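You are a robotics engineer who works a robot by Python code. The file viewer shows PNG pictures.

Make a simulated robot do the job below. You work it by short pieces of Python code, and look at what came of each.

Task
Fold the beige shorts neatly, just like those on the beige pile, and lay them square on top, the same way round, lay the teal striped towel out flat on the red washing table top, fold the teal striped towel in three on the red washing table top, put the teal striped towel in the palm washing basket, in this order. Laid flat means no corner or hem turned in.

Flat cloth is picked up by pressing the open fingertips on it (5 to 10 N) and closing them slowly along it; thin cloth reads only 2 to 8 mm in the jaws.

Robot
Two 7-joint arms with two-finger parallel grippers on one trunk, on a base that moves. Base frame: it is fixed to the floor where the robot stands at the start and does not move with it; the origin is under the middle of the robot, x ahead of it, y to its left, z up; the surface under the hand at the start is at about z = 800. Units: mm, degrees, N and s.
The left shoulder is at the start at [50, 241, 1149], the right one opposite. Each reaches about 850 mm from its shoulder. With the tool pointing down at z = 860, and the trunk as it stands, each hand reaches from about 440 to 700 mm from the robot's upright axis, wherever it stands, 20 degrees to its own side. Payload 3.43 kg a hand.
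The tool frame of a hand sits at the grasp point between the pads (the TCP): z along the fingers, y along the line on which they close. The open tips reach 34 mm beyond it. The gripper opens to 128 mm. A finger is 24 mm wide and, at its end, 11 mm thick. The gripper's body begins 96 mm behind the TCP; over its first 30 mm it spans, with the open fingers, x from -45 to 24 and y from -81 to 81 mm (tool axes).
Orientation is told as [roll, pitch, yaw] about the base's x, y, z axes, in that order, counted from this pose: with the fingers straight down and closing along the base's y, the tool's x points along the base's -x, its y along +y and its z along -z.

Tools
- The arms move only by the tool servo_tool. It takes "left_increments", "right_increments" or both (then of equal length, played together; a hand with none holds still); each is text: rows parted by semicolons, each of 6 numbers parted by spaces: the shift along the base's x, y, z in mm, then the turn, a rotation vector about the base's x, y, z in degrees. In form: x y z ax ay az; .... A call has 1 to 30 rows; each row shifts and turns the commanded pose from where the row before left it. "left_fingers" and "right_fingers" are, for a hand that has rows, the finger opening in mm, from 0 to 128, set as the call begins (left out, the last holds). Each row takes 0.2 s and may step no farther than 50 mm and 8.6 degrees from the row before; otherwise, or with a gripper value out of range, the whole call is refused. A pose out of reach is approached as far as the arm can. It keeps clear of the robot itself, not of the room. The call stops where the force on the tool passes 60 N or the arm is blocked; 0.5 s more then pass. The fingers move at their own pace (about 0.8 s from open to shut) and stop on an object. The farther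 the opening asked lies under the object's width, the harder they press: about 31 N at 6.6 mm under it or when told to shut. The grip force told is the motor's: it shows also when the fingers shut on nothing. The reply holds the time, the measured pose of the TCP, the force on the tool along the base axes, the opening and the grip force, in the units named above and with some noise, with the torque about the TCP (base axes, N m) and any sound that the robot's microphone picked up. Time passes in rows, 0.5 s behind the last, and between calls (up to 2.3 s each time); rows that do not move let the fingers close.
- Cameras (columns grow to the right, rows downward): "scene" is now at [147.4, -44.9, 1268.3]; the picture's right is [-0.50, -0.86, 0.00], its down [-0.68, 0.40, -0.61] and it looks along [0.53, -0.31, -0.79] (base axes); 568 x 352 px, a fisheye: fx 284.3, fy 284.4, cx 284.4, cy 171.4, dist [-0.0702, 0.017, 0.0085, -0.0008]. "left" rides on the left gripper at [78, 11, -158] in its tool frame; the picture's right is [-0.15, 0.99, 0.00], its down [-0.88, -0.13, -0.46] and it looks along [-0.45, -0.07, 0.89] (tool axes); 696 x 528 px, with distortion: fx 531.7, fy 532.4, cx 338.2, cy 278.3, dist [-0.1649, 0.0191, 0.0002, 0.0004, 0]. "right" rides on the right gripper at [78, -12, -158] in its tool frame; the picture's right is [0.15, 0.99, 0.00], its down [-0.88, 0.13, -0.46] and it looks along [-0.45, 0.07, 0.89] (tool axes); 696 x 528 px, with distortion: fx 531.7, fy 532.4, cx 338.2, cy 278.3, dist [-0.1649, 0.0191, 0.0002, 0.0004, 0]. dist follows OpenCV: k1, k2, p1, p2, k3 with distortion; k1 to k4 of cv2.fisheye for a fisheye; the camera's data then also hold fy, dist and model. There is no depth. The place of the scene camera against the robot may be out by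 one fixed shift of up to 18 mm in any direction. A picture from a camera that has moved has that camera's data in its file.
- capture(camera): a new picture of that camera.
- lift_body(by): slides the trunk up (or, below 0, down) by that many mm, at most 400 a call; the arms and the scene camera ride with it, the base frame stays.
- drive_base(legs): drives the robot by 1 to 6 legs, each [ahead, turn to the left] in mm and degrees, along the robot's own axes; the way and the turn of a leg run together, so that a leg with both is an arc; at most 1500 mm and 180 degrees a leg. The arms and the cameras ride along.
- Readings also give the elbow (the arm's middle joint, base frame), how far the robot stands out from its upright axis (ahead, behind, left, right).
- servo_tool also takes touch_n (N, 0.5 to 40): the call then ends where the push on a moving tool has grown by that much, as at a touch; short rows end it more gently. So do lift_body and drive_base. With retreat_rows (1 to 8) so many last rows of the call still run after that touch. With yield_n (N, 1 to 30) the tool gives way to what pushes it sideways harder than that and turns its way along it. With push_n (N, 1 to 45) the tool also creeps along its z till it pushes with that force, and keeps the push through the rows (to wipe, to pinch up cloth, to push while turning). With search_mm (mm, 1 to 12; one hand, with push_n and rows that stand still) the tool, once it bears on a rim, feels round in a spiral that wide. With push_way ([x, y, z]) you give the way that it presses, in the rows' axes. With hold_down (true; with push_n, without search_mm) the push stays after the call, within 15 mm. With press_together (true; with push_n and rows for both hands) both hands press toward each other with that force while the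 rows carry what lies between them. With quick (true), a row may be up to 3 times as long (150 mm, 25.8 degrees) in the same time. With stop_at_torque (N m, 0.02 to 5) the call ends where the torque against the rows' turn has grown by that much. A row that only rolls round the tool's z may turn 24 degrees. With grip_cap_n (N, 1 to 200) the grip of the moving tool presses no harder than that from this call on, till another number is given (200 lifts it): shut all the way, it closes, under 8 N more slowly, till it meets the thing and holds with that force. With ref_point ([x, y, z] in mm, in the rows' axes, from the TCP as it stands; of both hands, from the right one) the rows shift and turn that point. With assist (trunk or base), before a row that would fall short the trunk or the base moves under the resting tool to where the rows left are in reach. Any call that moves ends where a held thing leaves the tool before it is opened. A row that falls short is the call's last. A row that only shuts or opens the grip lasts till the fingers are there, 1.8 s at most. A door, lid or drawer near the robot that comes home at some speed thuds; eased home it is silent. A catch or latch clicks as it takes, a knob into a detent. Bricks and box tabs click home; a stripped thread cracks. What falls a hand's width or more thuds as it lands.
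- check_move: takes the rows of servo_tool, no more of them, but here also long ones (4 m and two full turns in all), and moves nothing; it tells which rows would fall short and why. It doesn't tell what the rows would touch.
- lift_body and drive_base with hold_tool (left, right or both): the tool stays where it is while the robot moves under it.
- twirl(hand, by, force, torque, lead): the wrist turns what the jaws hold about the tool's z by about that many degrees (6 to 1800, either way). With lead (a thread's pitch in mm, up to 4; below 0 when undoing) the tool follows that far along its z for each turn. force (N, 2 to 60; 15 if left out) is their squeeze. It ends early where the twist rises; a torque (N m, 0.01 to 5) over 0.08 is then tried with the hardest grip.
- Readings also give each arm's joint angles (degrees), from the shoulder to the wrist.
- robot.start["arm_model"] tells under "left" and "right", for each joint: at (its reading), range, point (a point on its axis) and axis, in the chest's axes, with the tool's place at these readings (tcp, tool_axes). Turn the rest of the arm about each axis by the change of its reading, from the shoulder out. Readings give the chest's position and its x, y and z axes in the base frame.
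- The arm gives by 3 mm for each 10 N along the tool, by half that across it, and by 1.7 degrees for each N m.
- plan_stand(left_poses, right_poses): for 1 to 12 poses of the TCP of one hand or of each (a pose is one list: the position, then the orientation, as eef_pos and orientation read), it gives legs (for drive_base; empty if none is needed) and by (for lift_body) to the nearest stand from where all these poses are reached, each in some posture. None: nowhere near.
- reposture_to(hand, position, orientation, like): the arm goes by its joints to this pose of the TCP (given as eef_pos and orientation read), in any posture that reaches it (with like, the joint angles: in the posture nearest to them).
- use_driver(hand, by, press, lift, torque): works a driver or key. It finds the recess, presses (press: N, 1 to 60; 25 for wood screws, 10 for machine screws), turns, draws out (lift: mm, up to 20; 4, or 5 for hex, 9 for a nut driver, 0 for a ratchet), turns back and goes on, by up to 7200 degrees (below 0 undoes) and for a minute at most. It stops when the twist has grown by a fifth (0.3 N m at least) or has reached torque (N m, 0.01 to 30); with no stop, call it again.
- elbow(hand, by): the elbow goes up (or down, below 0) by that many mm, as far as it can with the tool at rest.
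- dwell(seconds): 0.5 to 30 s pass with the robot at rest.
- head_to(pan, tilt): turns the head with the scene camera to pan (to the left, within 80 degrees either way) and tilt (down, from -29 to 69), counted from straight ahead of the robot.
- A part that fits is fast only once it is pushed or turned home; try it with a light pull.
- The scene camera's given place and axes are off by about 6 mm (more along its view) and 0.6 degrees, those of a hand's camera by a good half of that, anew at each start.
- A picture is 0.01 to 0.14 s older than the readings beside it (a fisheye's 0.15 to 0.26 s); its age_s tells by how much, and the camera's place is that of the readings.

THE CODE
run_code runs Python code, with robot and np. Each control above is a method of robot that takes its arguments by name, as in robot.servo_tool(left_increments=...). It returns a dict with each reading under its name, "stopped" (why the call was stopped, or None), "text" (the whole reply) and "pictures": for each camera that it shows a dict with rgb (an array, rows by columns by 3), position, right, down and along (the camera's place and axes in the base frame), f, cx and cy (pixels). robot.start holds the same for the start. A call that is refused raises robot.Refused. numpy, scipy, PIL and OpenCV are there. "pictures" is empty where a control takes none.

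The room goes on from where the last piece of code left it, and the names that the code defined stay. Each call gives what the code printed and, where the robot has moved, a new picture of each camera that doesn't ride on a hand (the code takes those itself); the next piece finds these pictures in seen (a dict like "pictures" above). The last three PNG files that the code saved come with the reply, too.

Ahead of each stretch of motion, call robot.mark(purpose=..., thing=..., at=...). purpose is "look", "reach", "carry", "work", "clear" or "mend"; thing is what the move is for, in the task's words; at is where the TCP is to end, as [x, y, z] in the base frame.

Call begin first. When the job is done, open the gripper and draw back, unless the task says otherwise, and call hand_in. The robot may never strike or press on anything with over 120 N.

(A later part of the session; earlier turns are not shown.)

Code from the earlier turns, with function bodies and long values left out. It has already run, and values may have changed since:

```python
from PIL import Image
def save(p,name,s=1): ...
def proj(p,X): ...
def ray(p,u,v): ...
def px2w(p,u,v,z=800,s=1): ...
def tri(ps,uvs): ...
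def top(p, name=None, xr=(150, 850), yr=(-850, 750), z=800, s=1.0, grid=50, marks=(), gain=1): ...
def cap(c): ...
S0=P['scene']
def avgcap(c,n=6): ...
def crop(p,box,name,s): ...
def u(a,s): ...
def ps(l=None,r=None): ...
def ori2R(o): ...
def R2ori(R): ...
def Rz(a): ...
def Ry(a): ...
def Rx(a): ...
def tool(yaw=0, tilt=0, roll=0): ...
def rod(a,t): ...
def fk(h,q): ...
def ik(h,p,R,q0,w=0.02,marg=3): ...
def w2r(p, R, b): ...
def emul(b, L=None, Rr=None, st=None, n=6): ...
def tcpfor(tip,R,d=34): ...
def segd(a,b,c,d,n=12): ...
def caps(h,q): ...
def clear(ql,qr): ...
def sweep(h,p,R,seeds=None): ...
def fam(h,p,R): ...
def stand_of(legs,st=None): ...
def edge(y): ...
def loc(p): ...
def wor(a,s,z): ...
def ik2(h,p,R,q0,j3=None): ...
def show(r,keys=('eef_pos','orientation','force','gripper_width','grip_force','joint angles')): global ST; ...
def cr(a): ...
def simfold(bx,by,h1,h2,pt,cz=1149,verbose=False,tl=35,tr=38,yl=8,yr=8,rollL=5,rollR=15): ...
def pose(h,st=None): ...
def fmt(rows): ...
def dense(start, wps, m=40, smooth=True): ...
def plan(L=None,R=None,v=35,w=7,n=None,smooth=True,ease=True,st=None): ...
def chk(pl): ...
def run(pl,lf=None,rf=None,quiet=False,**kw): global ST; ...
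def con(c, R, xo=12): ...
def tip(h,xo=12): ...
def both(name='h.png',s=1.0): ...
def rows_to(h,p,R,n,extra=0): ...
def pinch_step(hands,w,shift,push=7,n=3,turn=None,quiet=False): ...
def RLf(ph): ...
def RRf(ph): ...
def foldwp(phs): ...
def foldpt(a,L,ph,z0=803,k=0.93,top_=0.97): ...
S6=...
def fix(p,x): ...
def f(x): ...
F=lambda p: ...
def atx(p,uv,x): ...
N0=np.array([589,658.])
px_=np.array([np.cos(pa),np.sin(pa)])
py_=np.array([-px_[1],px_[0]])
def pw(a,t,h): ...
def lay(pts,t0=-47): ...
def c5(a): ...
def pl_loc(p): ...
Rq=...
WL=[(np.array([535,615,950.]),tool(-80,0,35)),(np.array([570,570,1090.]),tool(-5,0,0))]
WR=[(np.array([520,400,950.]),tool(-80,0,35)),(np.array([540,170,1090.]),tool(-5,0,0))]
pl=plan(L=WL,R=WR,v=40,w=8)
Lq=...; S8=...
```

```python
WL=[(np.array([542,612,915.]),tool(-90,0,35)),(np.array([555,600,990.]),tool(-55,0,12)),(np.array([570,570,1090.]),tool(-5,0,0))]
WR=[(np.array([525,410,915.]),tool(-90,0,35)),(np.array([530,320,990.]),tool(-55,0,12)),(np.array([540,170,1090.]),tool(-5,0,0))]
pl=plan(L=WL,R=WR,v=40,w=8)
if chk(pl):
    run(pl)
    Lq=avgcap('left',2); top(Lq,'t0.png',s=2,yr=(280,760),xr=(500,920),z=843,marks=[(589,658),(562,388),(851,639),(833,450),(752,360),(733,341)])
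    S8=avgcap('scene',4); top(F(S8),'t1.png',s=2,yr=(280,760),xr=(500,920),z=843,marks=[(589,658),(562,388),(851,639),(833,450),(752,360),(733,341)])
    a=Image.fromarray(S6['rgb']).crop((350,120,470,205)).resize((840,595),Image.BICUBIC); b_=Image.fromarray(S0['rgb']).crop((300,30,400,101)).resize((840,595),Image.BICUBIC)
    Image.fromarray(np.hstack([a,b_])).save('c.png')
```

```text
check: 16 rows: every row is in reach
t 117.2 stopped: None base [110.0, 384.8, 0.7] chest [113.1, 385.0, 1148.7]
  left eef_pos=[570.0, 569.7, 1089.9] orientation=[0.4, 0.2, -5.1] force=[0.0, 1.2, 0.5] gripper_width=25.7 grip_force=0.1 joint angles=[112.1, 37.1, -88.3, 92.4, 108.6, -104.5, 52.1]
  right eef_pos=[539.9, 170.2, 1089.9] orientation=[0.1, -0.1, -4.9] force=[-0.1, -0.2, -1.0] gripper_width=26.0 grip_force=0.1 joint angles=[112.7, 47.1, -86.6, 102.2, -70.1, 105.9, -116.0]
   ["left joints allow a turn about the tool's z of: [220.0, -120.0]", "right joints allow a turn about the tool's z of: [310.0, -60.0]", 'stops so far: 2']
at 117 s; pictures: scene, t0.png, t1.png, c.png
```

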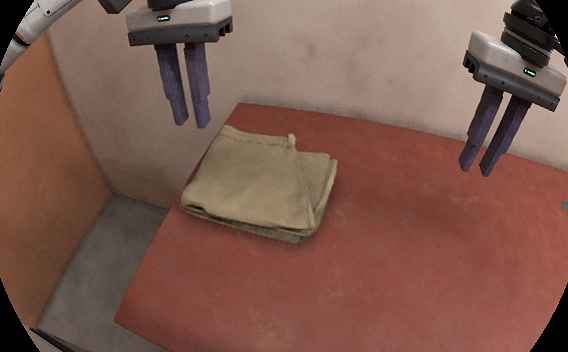

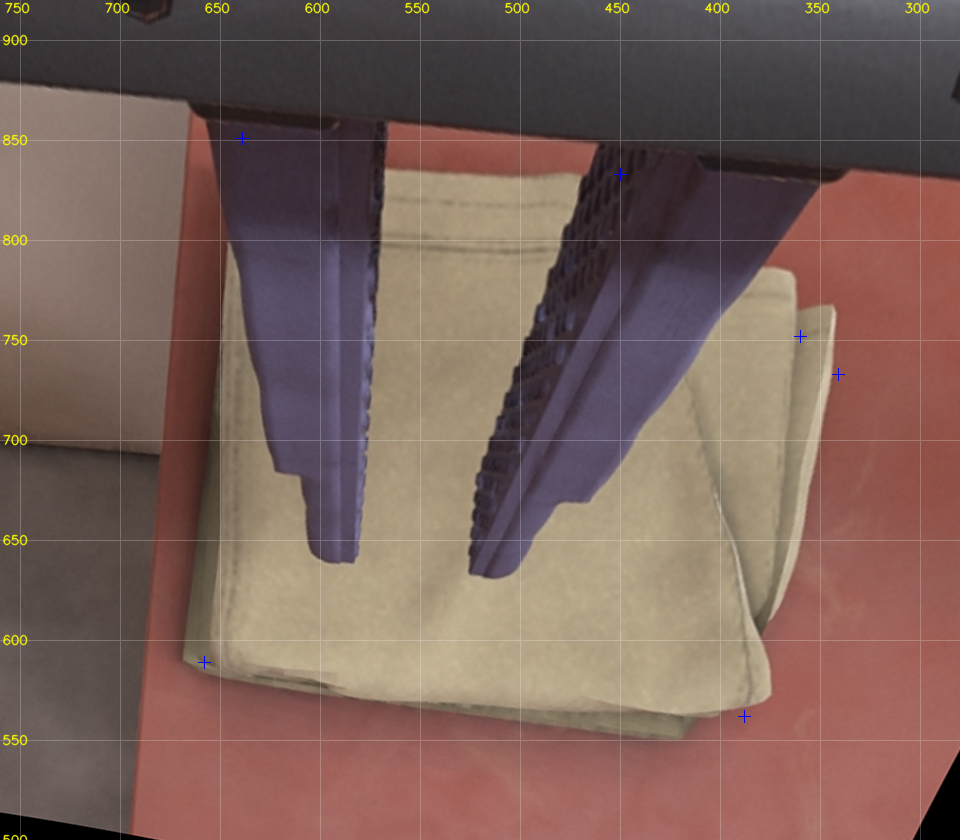

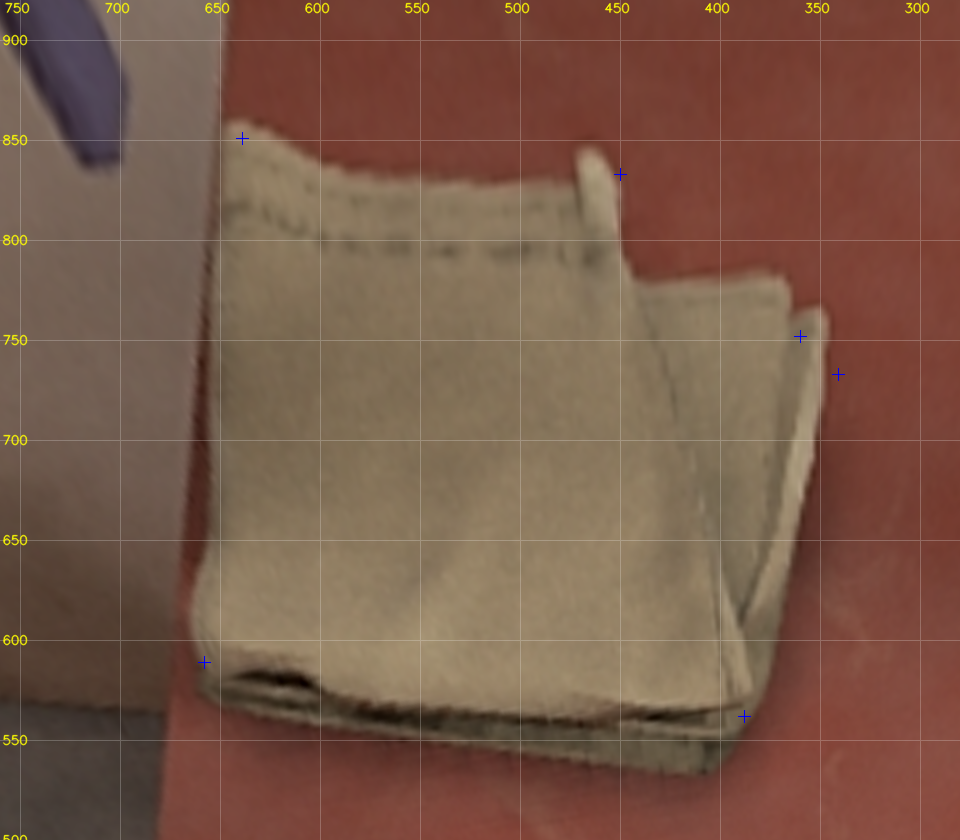

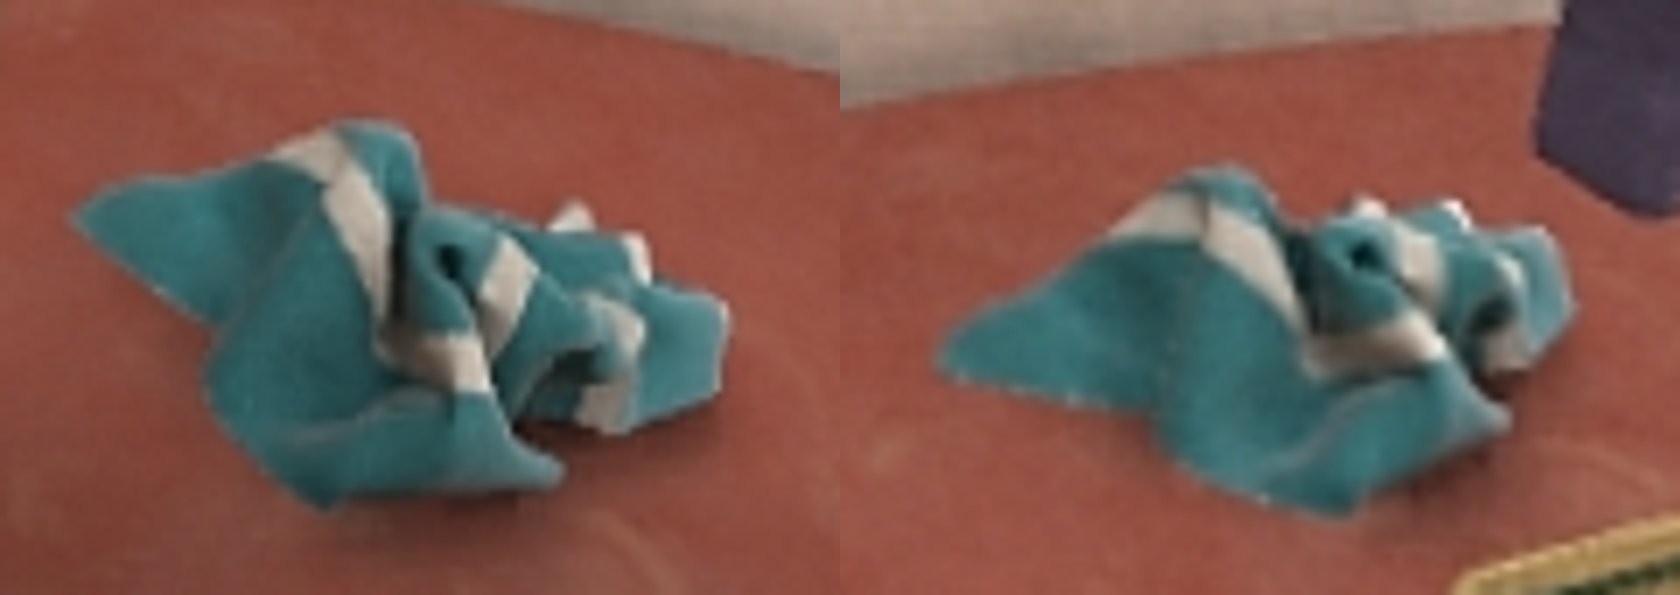

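```python
legs=[[-58,0],[0,-94.6],[790,0],[0,86]]; print(stand_of(legs))
robot.mark(purpose='reach',thing='teal striped towel',at=[480,-280,1090])
r=robot.drive_base(legs=legs); show(r)
r=robot.head_to(pan=-8,tilt=45); ST=r
S9=avgcap('scene',8); save(S9,'s.png',2.5); Lq,Rq=both()
top(F(S9),'t0.png',s=2.5,yr=(-850,-400),xr=(520,900),z=815)
```

```text
[  -1.7 -404.1   -7.9]
t 128.3 stopped: stopped in leg 4: the robot was blocked (the scanner: something stands in the base's way); the commanded pose is now the measured one base [27.6, -407.3, -89.6] chest [27.2, -403.8, 1148.7]
  left eef_pos=[210.2, -861.7, 1090.0] orientation=[0.5, 0.1, -95.4] force=[1.4, -1.4, 0.4] gripper_width=25.7 grip_force=0.1 joint angles=[112.1, 37.1, -88.2, 92.4, 108.5, -104.5, 51.9]
  right eef_pos=[-189.2, -829.9, 1089.9] orientation=[-0.1, -0.1, -95.3] force=[0.9, 0.3, -0.7] gripper_width=26.0 grip_force=0.0 joint angles=[112.7, 47.0, -86.5, 102.2, -70.1, 105.9, -115.8]
   ['stops so far: 3', "stopped in leg 4: the robot was blocked (the scanner: something stands in the base's way); the commanded pose is now the measured one"]
at 129 s; pictures: scene, s.png, h.png, t0.png
```

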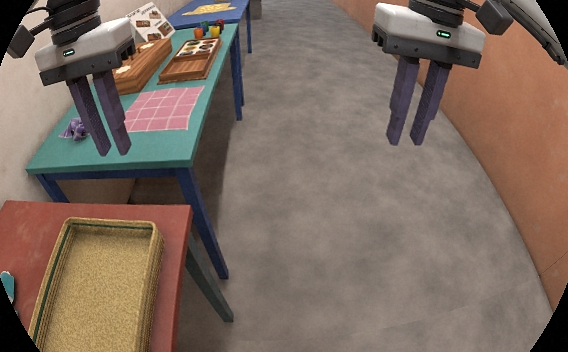

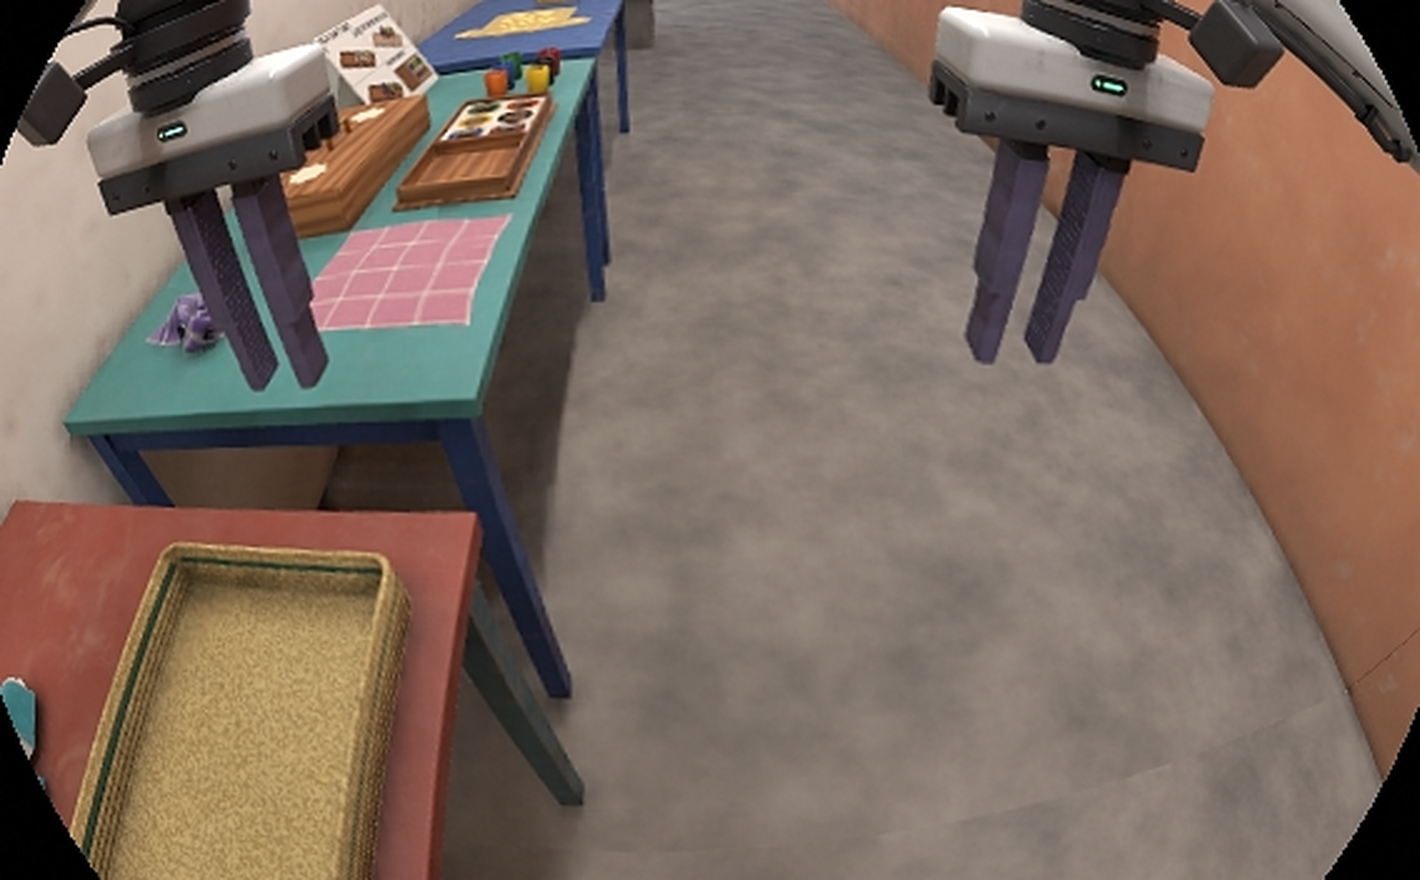

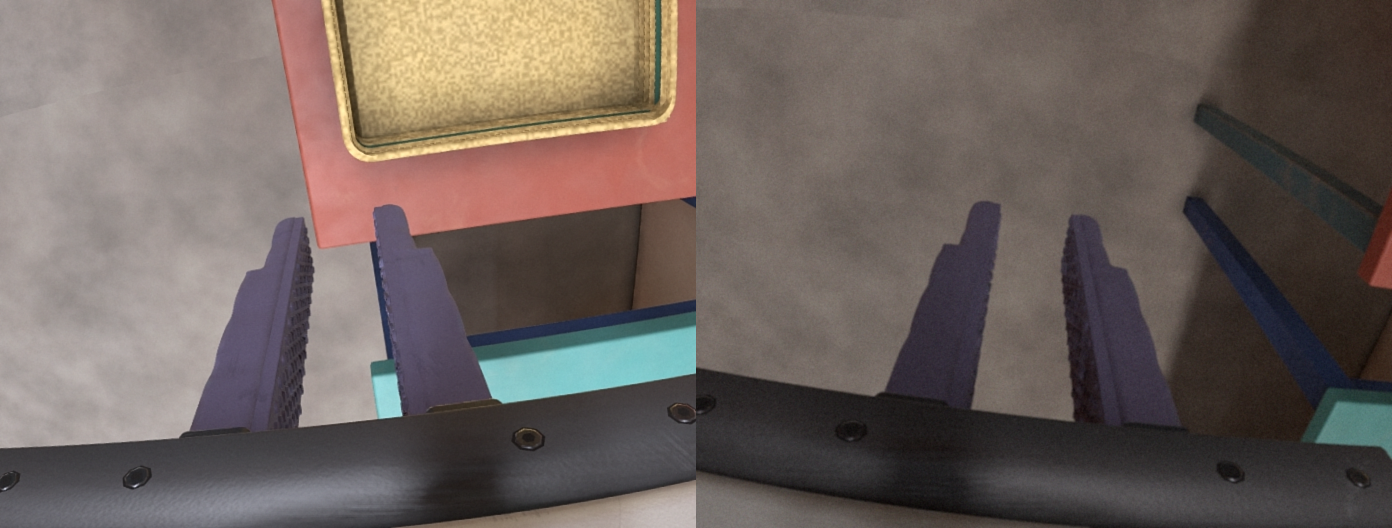

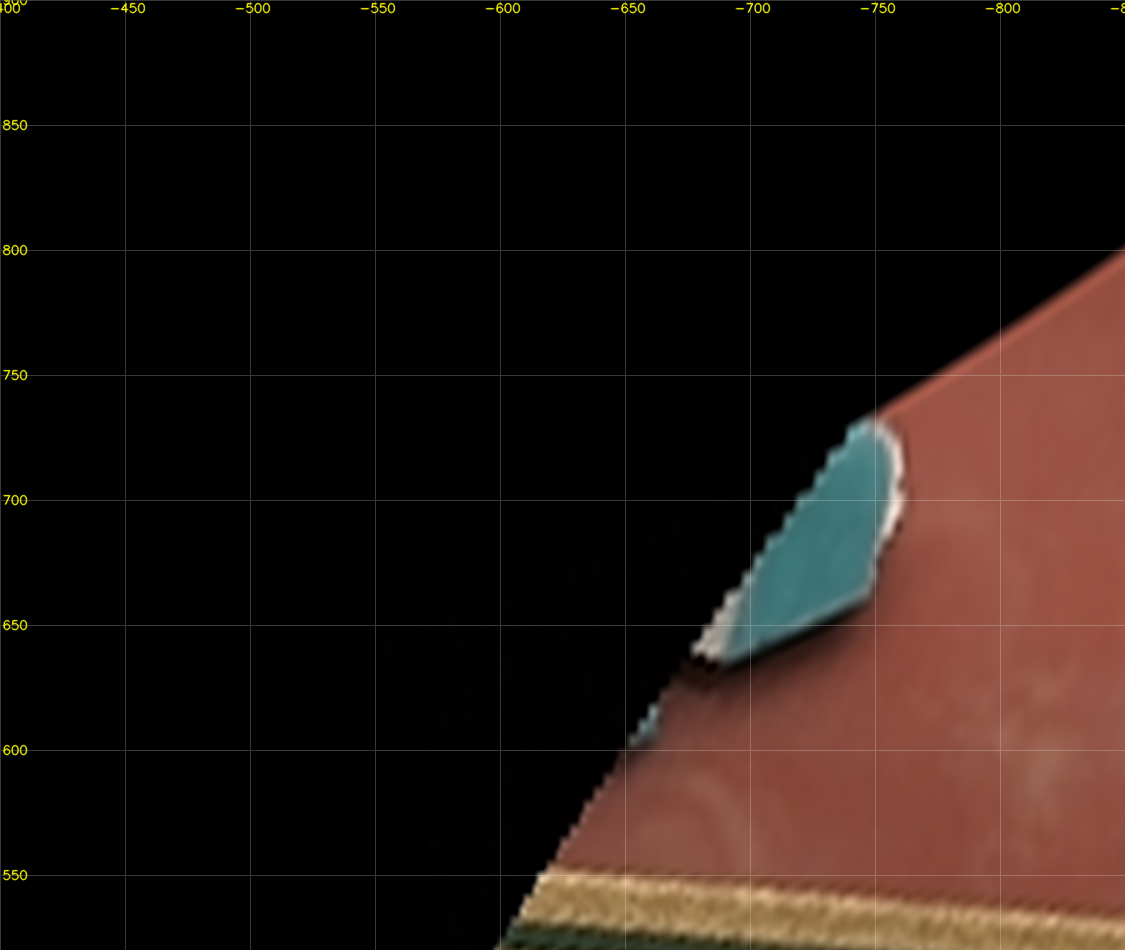

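```python
robot.mark(purpose='look',thing='teal striped towel',at=pose('left')[0].round().tolist())
r=robot.head_to(pan=55,tilt=42); ST=r
S10=avgcap('scene',10); save(S10,'s.png',2)
c=proj(F(S10),(700,-630,815)); print(c); crop(S10,(int(c[0])-75,int(c[1])-50,int(c[0])+75,int(c[1])+50),'c.png',8); c10=(int(c[0])-75,int(c[1])-50)
top(F(S10),'t0.png',s=2.5,yr=(-850,-400),xr=(520,900),z=805)
```

```text
[186.8969239  164.77395433]
at 131 s; pictures: scene, s.png, c.png, t0.png
```

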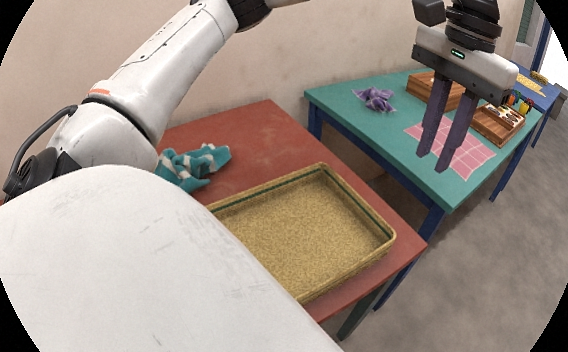

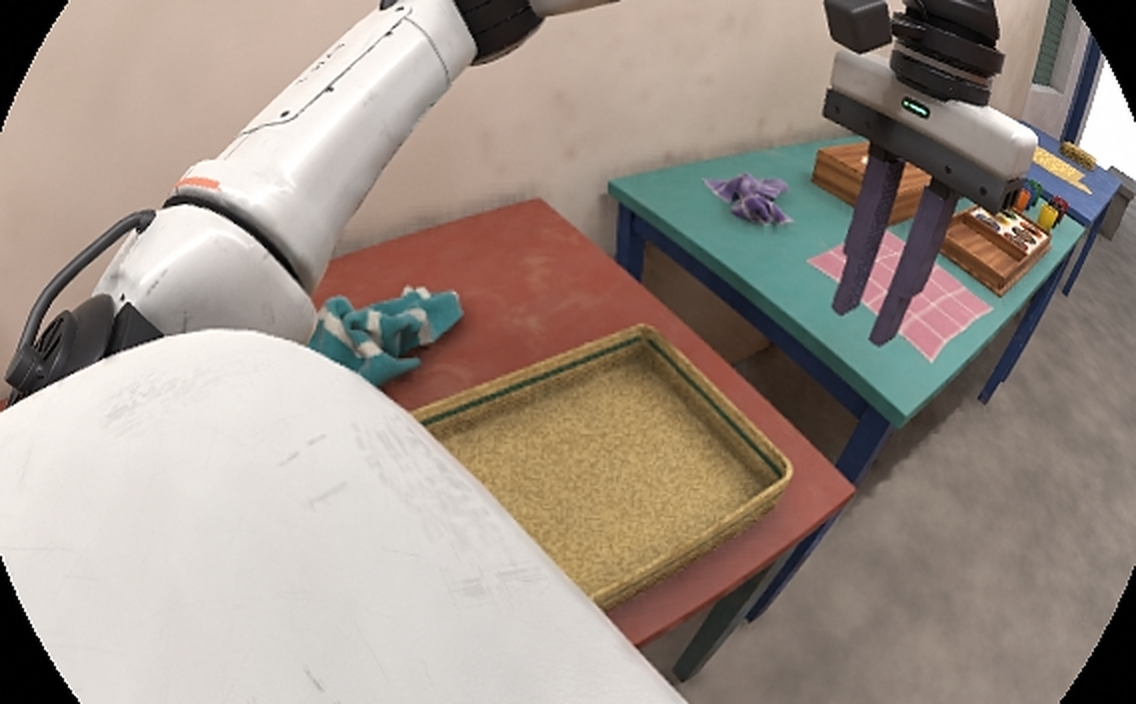

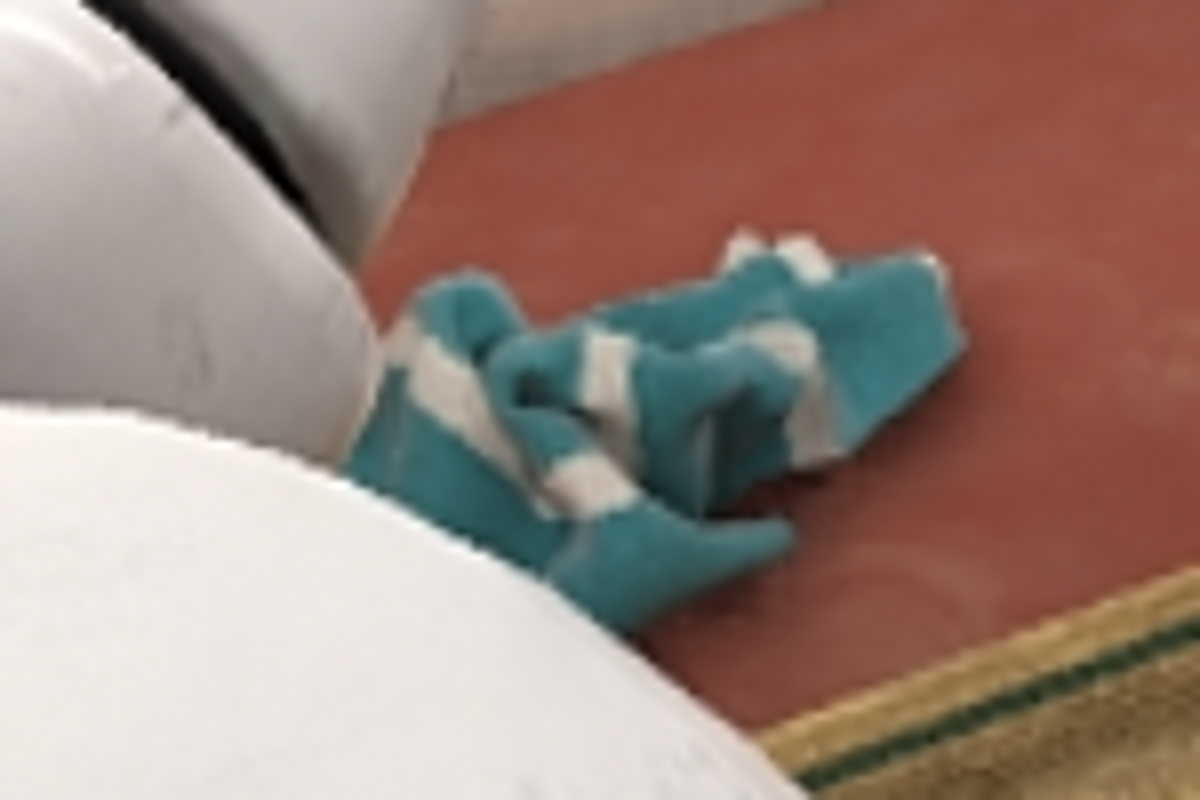

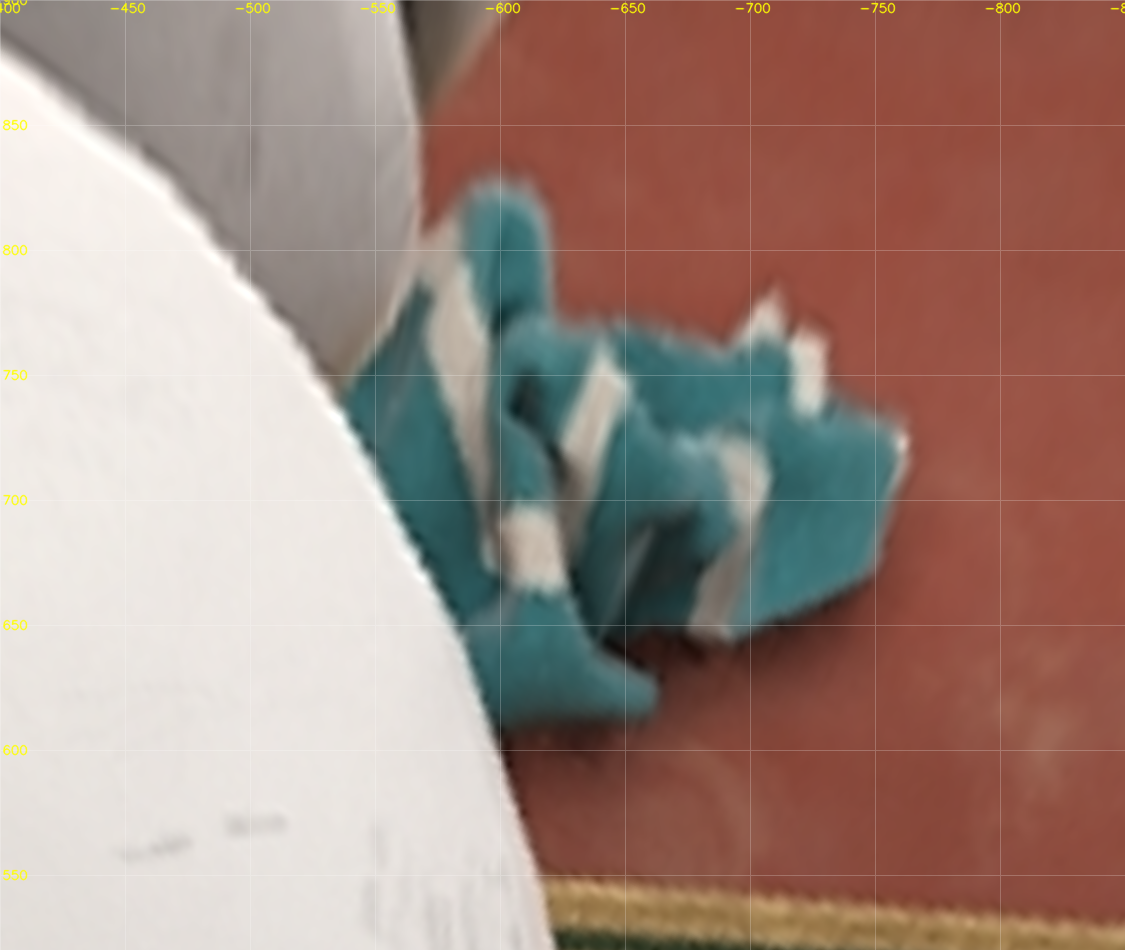

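```python
legs=[[-100,0],[-120,14]]; s=stand_of(legs); print(s,edge(s[1])-s[0])
robot.mark(purpose='mend',thing='teal striped towel',at=[480,-300,1090])
r=robot.drive_base(legs=legs); show(r)
if not r['stopped']:
    x0,y0,h0=r['robot x, y, heading']; tx,ty=edge(-365)-226,-365
    hd=np.degrees(np.arctan2(ty-y0,tx-x0)); legs=[[0,round(hd-h0,1)],[round(np.hypot(tx-x0,ty-y0)),0],[0,round(-17-hd,1)]]; print(legs,edge(y0)-x0)
    robot.mark(purpose='reach',thing='teal striped towel',at=[480,-320,1090])
    r=robot.drive_base(legs=legs); show(r)
    r=robot.head_to(pan=0,tilt=45); ST=r
    S11=avgcap('scene',10)
    c=proj(F(S11),(700,-630,815)); c11=(int(c[0])-75,int(c[1])-50); crop(S11,(*c11,c11[0]+150,c11[1]+100),'c.png',8)
    top(F(S11),'t0.png',s=2.5,yr=(-850,-400),xr=(520,900),z=805)
```

```text
[  11.5 -188.6  -75.6] 217.6892
t 133.5 stopped: None base [10.4, -190.2, -75.4] chest [11.3, -189.3, 1148.8]
  left eef_pos=[300.3, -589.1, 1090.0] orientation=[0.4, 0.1, -81.4] force=[0.3, 0.8, 0.8] gripper_width=25.7 grip_force=0.2 joint angles=[112.0, 37.1, -88.2, 92.4, 108.5, -104.5, 51.9]
  right eef_pos=[-94.9, -655.0, 1090.2] orientation=[-0.1, -0.1, -81.2] force=[0.2, 0.4, -0.4] gripper_width=26.0 grip_force=0.1 joint angles=[112.7, 47.0, -86.5, 102.2, -70.1, 106.0, -115.7]
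   ['stops so far: 3']
[[0, np.float64(-21.4)], [176, 0], [0, np.float64(79.8)]] 218.6644
t 139.6 stopped: None base [-6.8, -370.7, -17.5] chest [-10.6, -368.4, 1148.7]
  left eef_pos=[481.5, -335.9, 1090.2] orientation=[0.4, 0.1, -23.4] force=[-0.7, 0.9, 0.3] gripper_width=25.7 grip_force=0.1 joint angles=[112.0, 37.1, -88.0, 92.4, 108.4, -104.6, 52.0]
  right eef_pos=[327.5, -705.3, 1090.2] orientation=[-0.1, -0.1, -23.3] force=[-0.8, -0.2, -0.6] gripper_width=26.0 grip_force=0.0 joint angles=[112.6, 47.0, -86.4, 102.2, -70.1, 106.1, -115.6]
   ['stops so far: 3']
at 141 s; pictures: scene, c.png, t0.png
```

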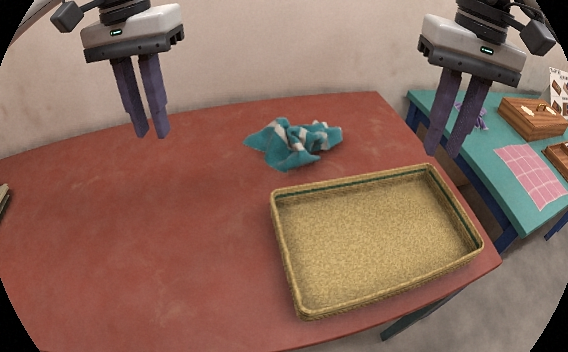

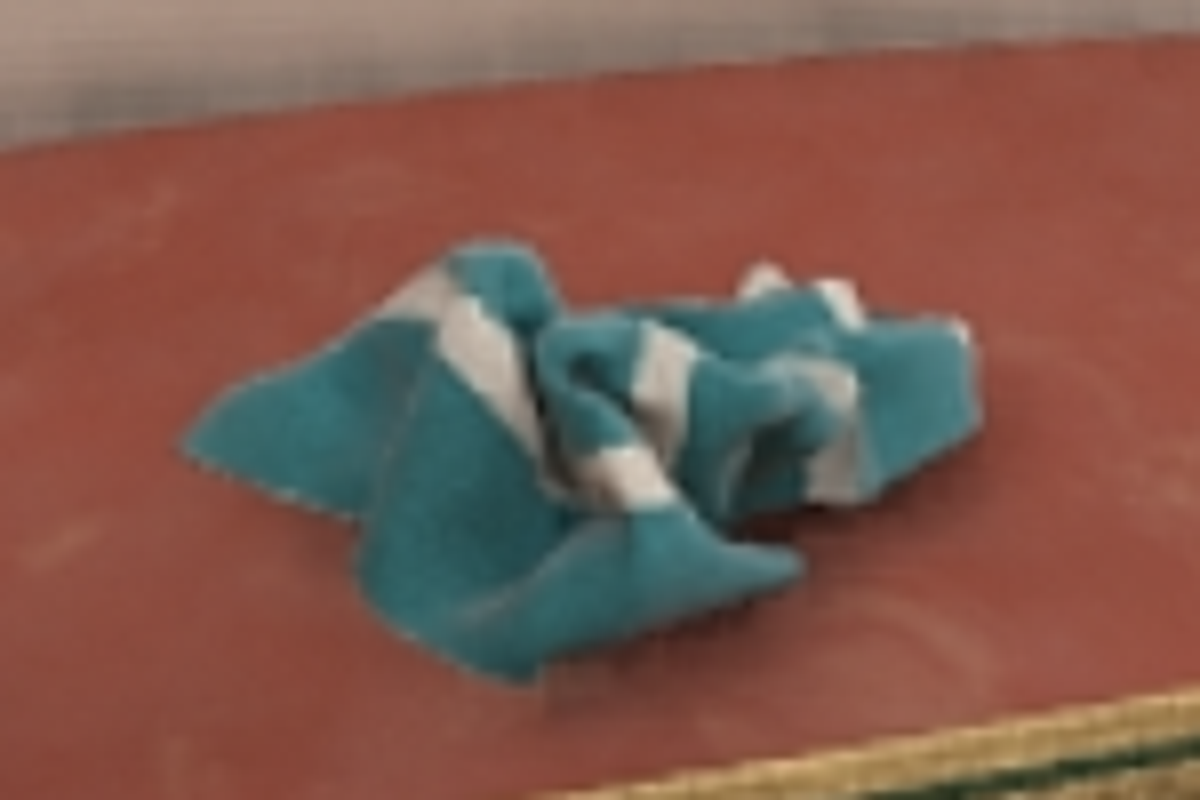

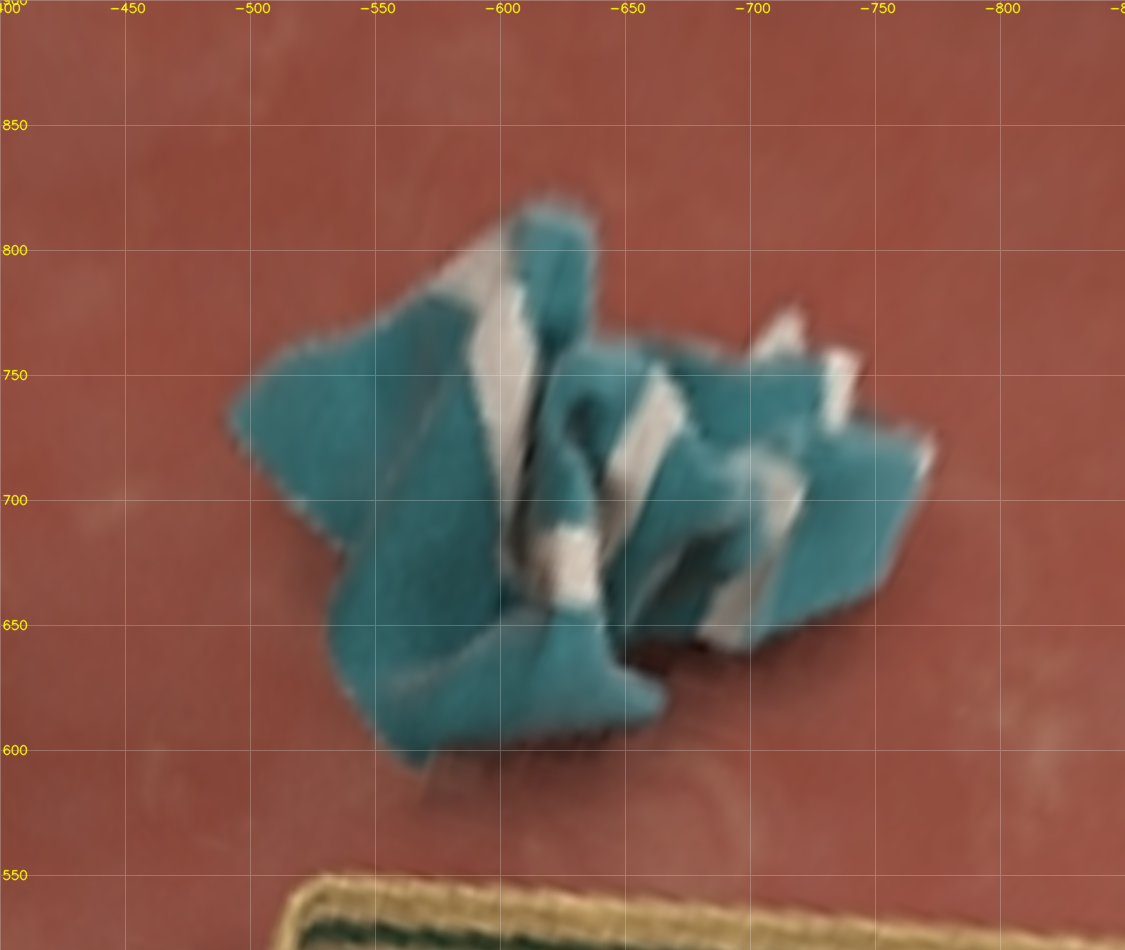

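```python
robot.mark(purpose='reach',thing='teal striped towel',at=[570,-670,980])
r=robot.drive_base(legs=[[44,0]]); show(r)
WL=[(np.array([640,-420,970.]),tool(-45,12,0))]; WR=[(np.array([565,-660,985.]),tool(0,3,0))]
pl=plan(L=WL,R=WR,v=40)
if chk(pl):
    run(pl,lf=100,rf=128)
    Lt=avgcap('left',4); Rt=avgcap('right',6); save(Lt,'l.png',1.5); save(Rt,'r.png',1.5)
    top(Rt,'t0.png',s=3,yr=(-820,-450),xr=(520,860),z=810,gain=1.3)
```

```text
t 142.4 stopped: None base [33.1, -382.4, -17.7] chest [31.7, -381.5, 1148.7]
  left eef_pos=[523.7, -348.9, 1089.9] orientation=[0.5, 0.2, -23.4] force=[-0.4, 1.2, -0.4] gripper_width=25.7 grip_force=0.1 joint angles=[112.0, 37.1, -88.0, 92.4, 108.4, -104.6, 52.0]
  right eef_pos=[369.9, -718.3, 1090.0] orientation=[-0.1, -0.1, -23.2] force=[-0.3, 0.6, 0.3] gripper_width=26.0 grip_force=0.0 joint angles=[112.6, 47.0, -86.4, 102.3, -70.1, 106.0, -115.6]
   ['stops so far: 3']
check: 7 rows: every row is in reach
t 144.3 stopped: None base [33.3, -382.5, -17.7] chest [31.5, -381.6, 1147.9]
  left eef_pos=[640.2, -419.9, 969.6] orientation=[-0.1, -11.7, -45.1] force=[0.1, 1.4, 1.4] gripper_width=99.8 grip_force=0.0 joint angles=[97.0, 28.7, -91.6, 75.2, 91.8, -82.1, 19.0]
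  right eef_pos=[564.1, -659.8, 984.4] orientation=[0.1, -2.8, -0.2] force=[-2.0, 0.6, -1.5] gripper_width=127.7 grip_force=0.1 joint angles=[98.1, 15.0, -90.6, 58.6, -85.3, 92.7, -153.5]
   ["left joints allow a turn about the tool's z of: [190.0, -150.0]", "right joints allow a turn about the tool's z of: [330.0, -10.0]", 'stops so far: 3']
at 144 s; pictures: scene, l.png, r.png, t0.png
```

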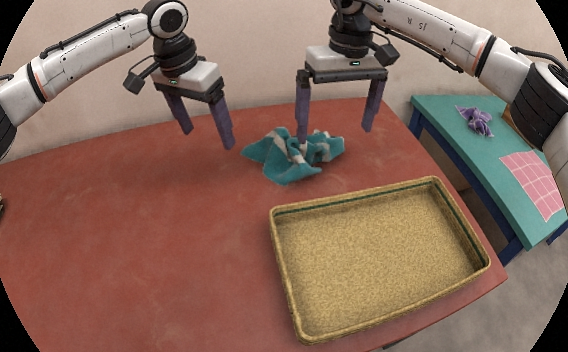

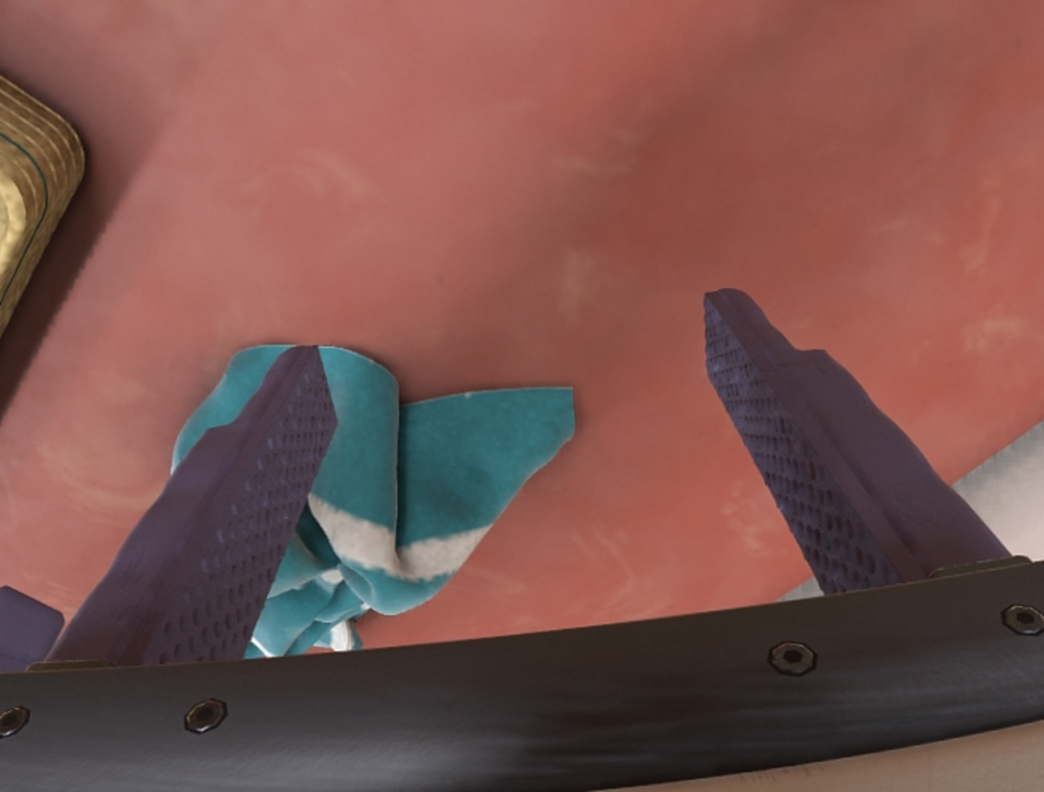

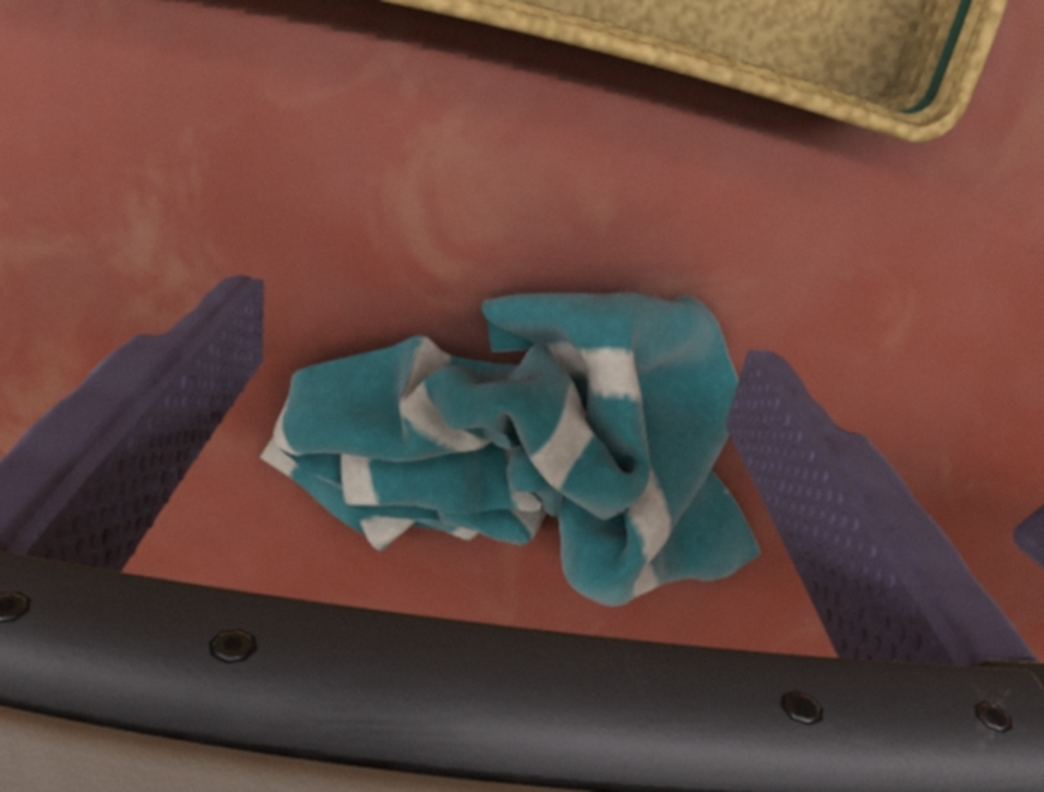

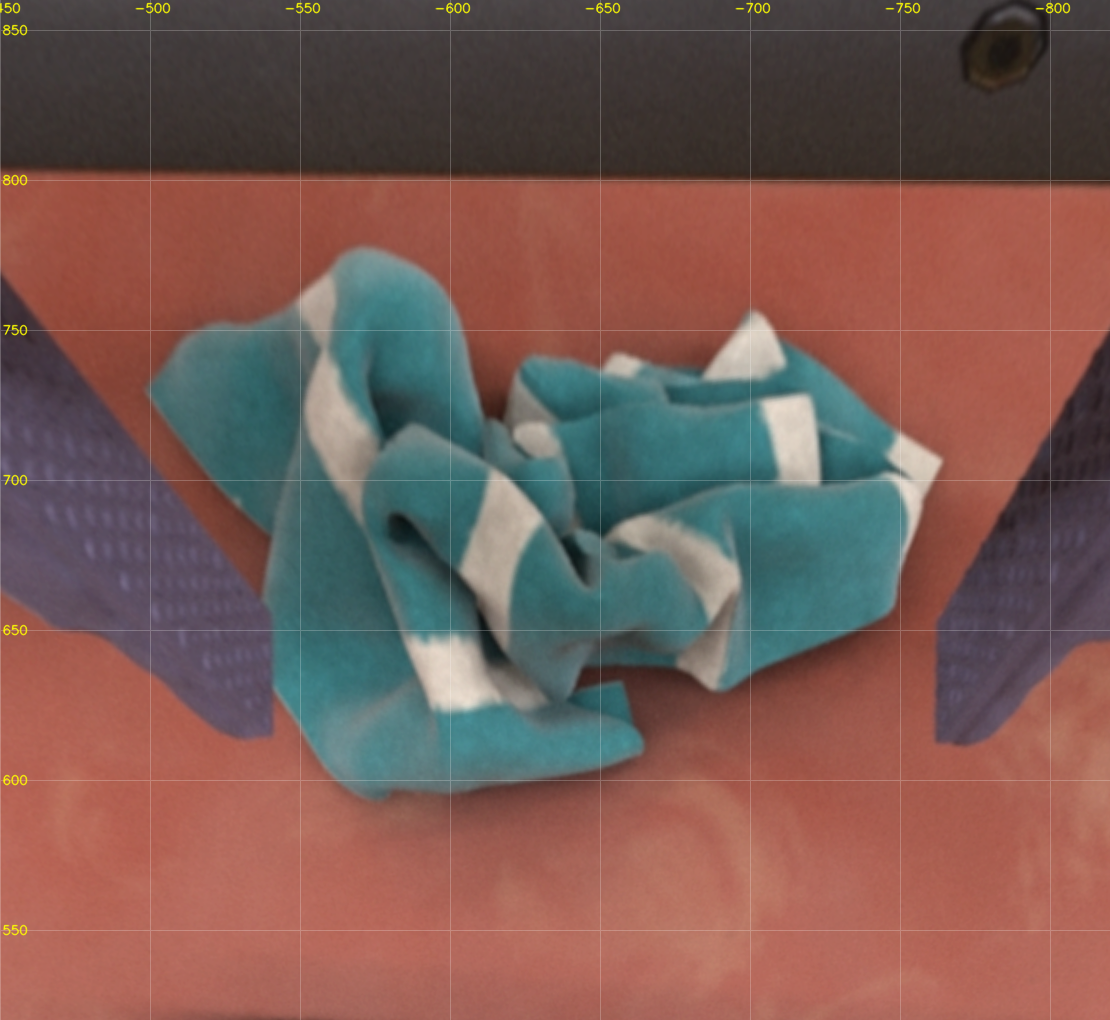

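```python
def c8(a,o): return (o[0]+(a[0]+.5)/8-.5,o[1]+(a[1]+.5)/8-.5)
print('roll tip',tri([Rt,F(S11),F(S10)],[u((483,306),1.5),c8((805,565),c11),c8((795,535),c10)]))
print('A',tri([Rt,Lt,F(S11)],[u((760,552),1.5),u((573,388),1.5),c8((181,445),c11)]))
print('near pt',tri([Rt,F(S11)],[u((690,296),1.5),c8((530,686),c11)]))
print('stripe3 edge',tri([Rt,F(S11),F(S10)],[u((420,337),1.5),c8((872,497),c11),c8((843,456),c10)]))
print('stripe1',tri([Rt,F(S11),F(S10)],[u((632,349),1.5),c8((627,510),c11),c8((580,520),c10)]))
print('B', px2w(Rt,492,351,802,1.5),px2w(Rt,492,351,812,1.5))
print('rim',tri([Rt,Lt],[u((945,135),1.5),u((85,150),1.5)]))
crop(Rt,(270,170,500,330),'c.png',5)
top(Lt,'t0.png',s=4,yr=(-620,-450),xr=(620,800),z=803)
top(Rt,'t1.png',s=6,yr=(-720,-550),xr=(570,690),z=815,gain=1.5,grid=10)
```

```text
roll tip (array([ 612. , -662.6,  810.6]), [1.2, 0.5, 1.7])
A (array([ 737.9, -493.5,  802.2]), [2.2, 2.5, 1.9])
near pt (array([ 598.2, -570.1,  797.9]), [0.6, 0.6])
stripe3 edge (array([ 624.7, -688.2,  821.8]), [1.1, 2.1, 2.9])
stripe1 (array([ 605.9, -600.4,  853.4]), [4.0, 0.4, 4.3])
B [ 636.7 -656.5  802. ] [ 632.  -656.9  812. ]
rim (array([ 505.7, -496.9,  833.6]), [3.6, 3.6])
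at 144 s; pictures: c.png, t0.png, t1.png
```

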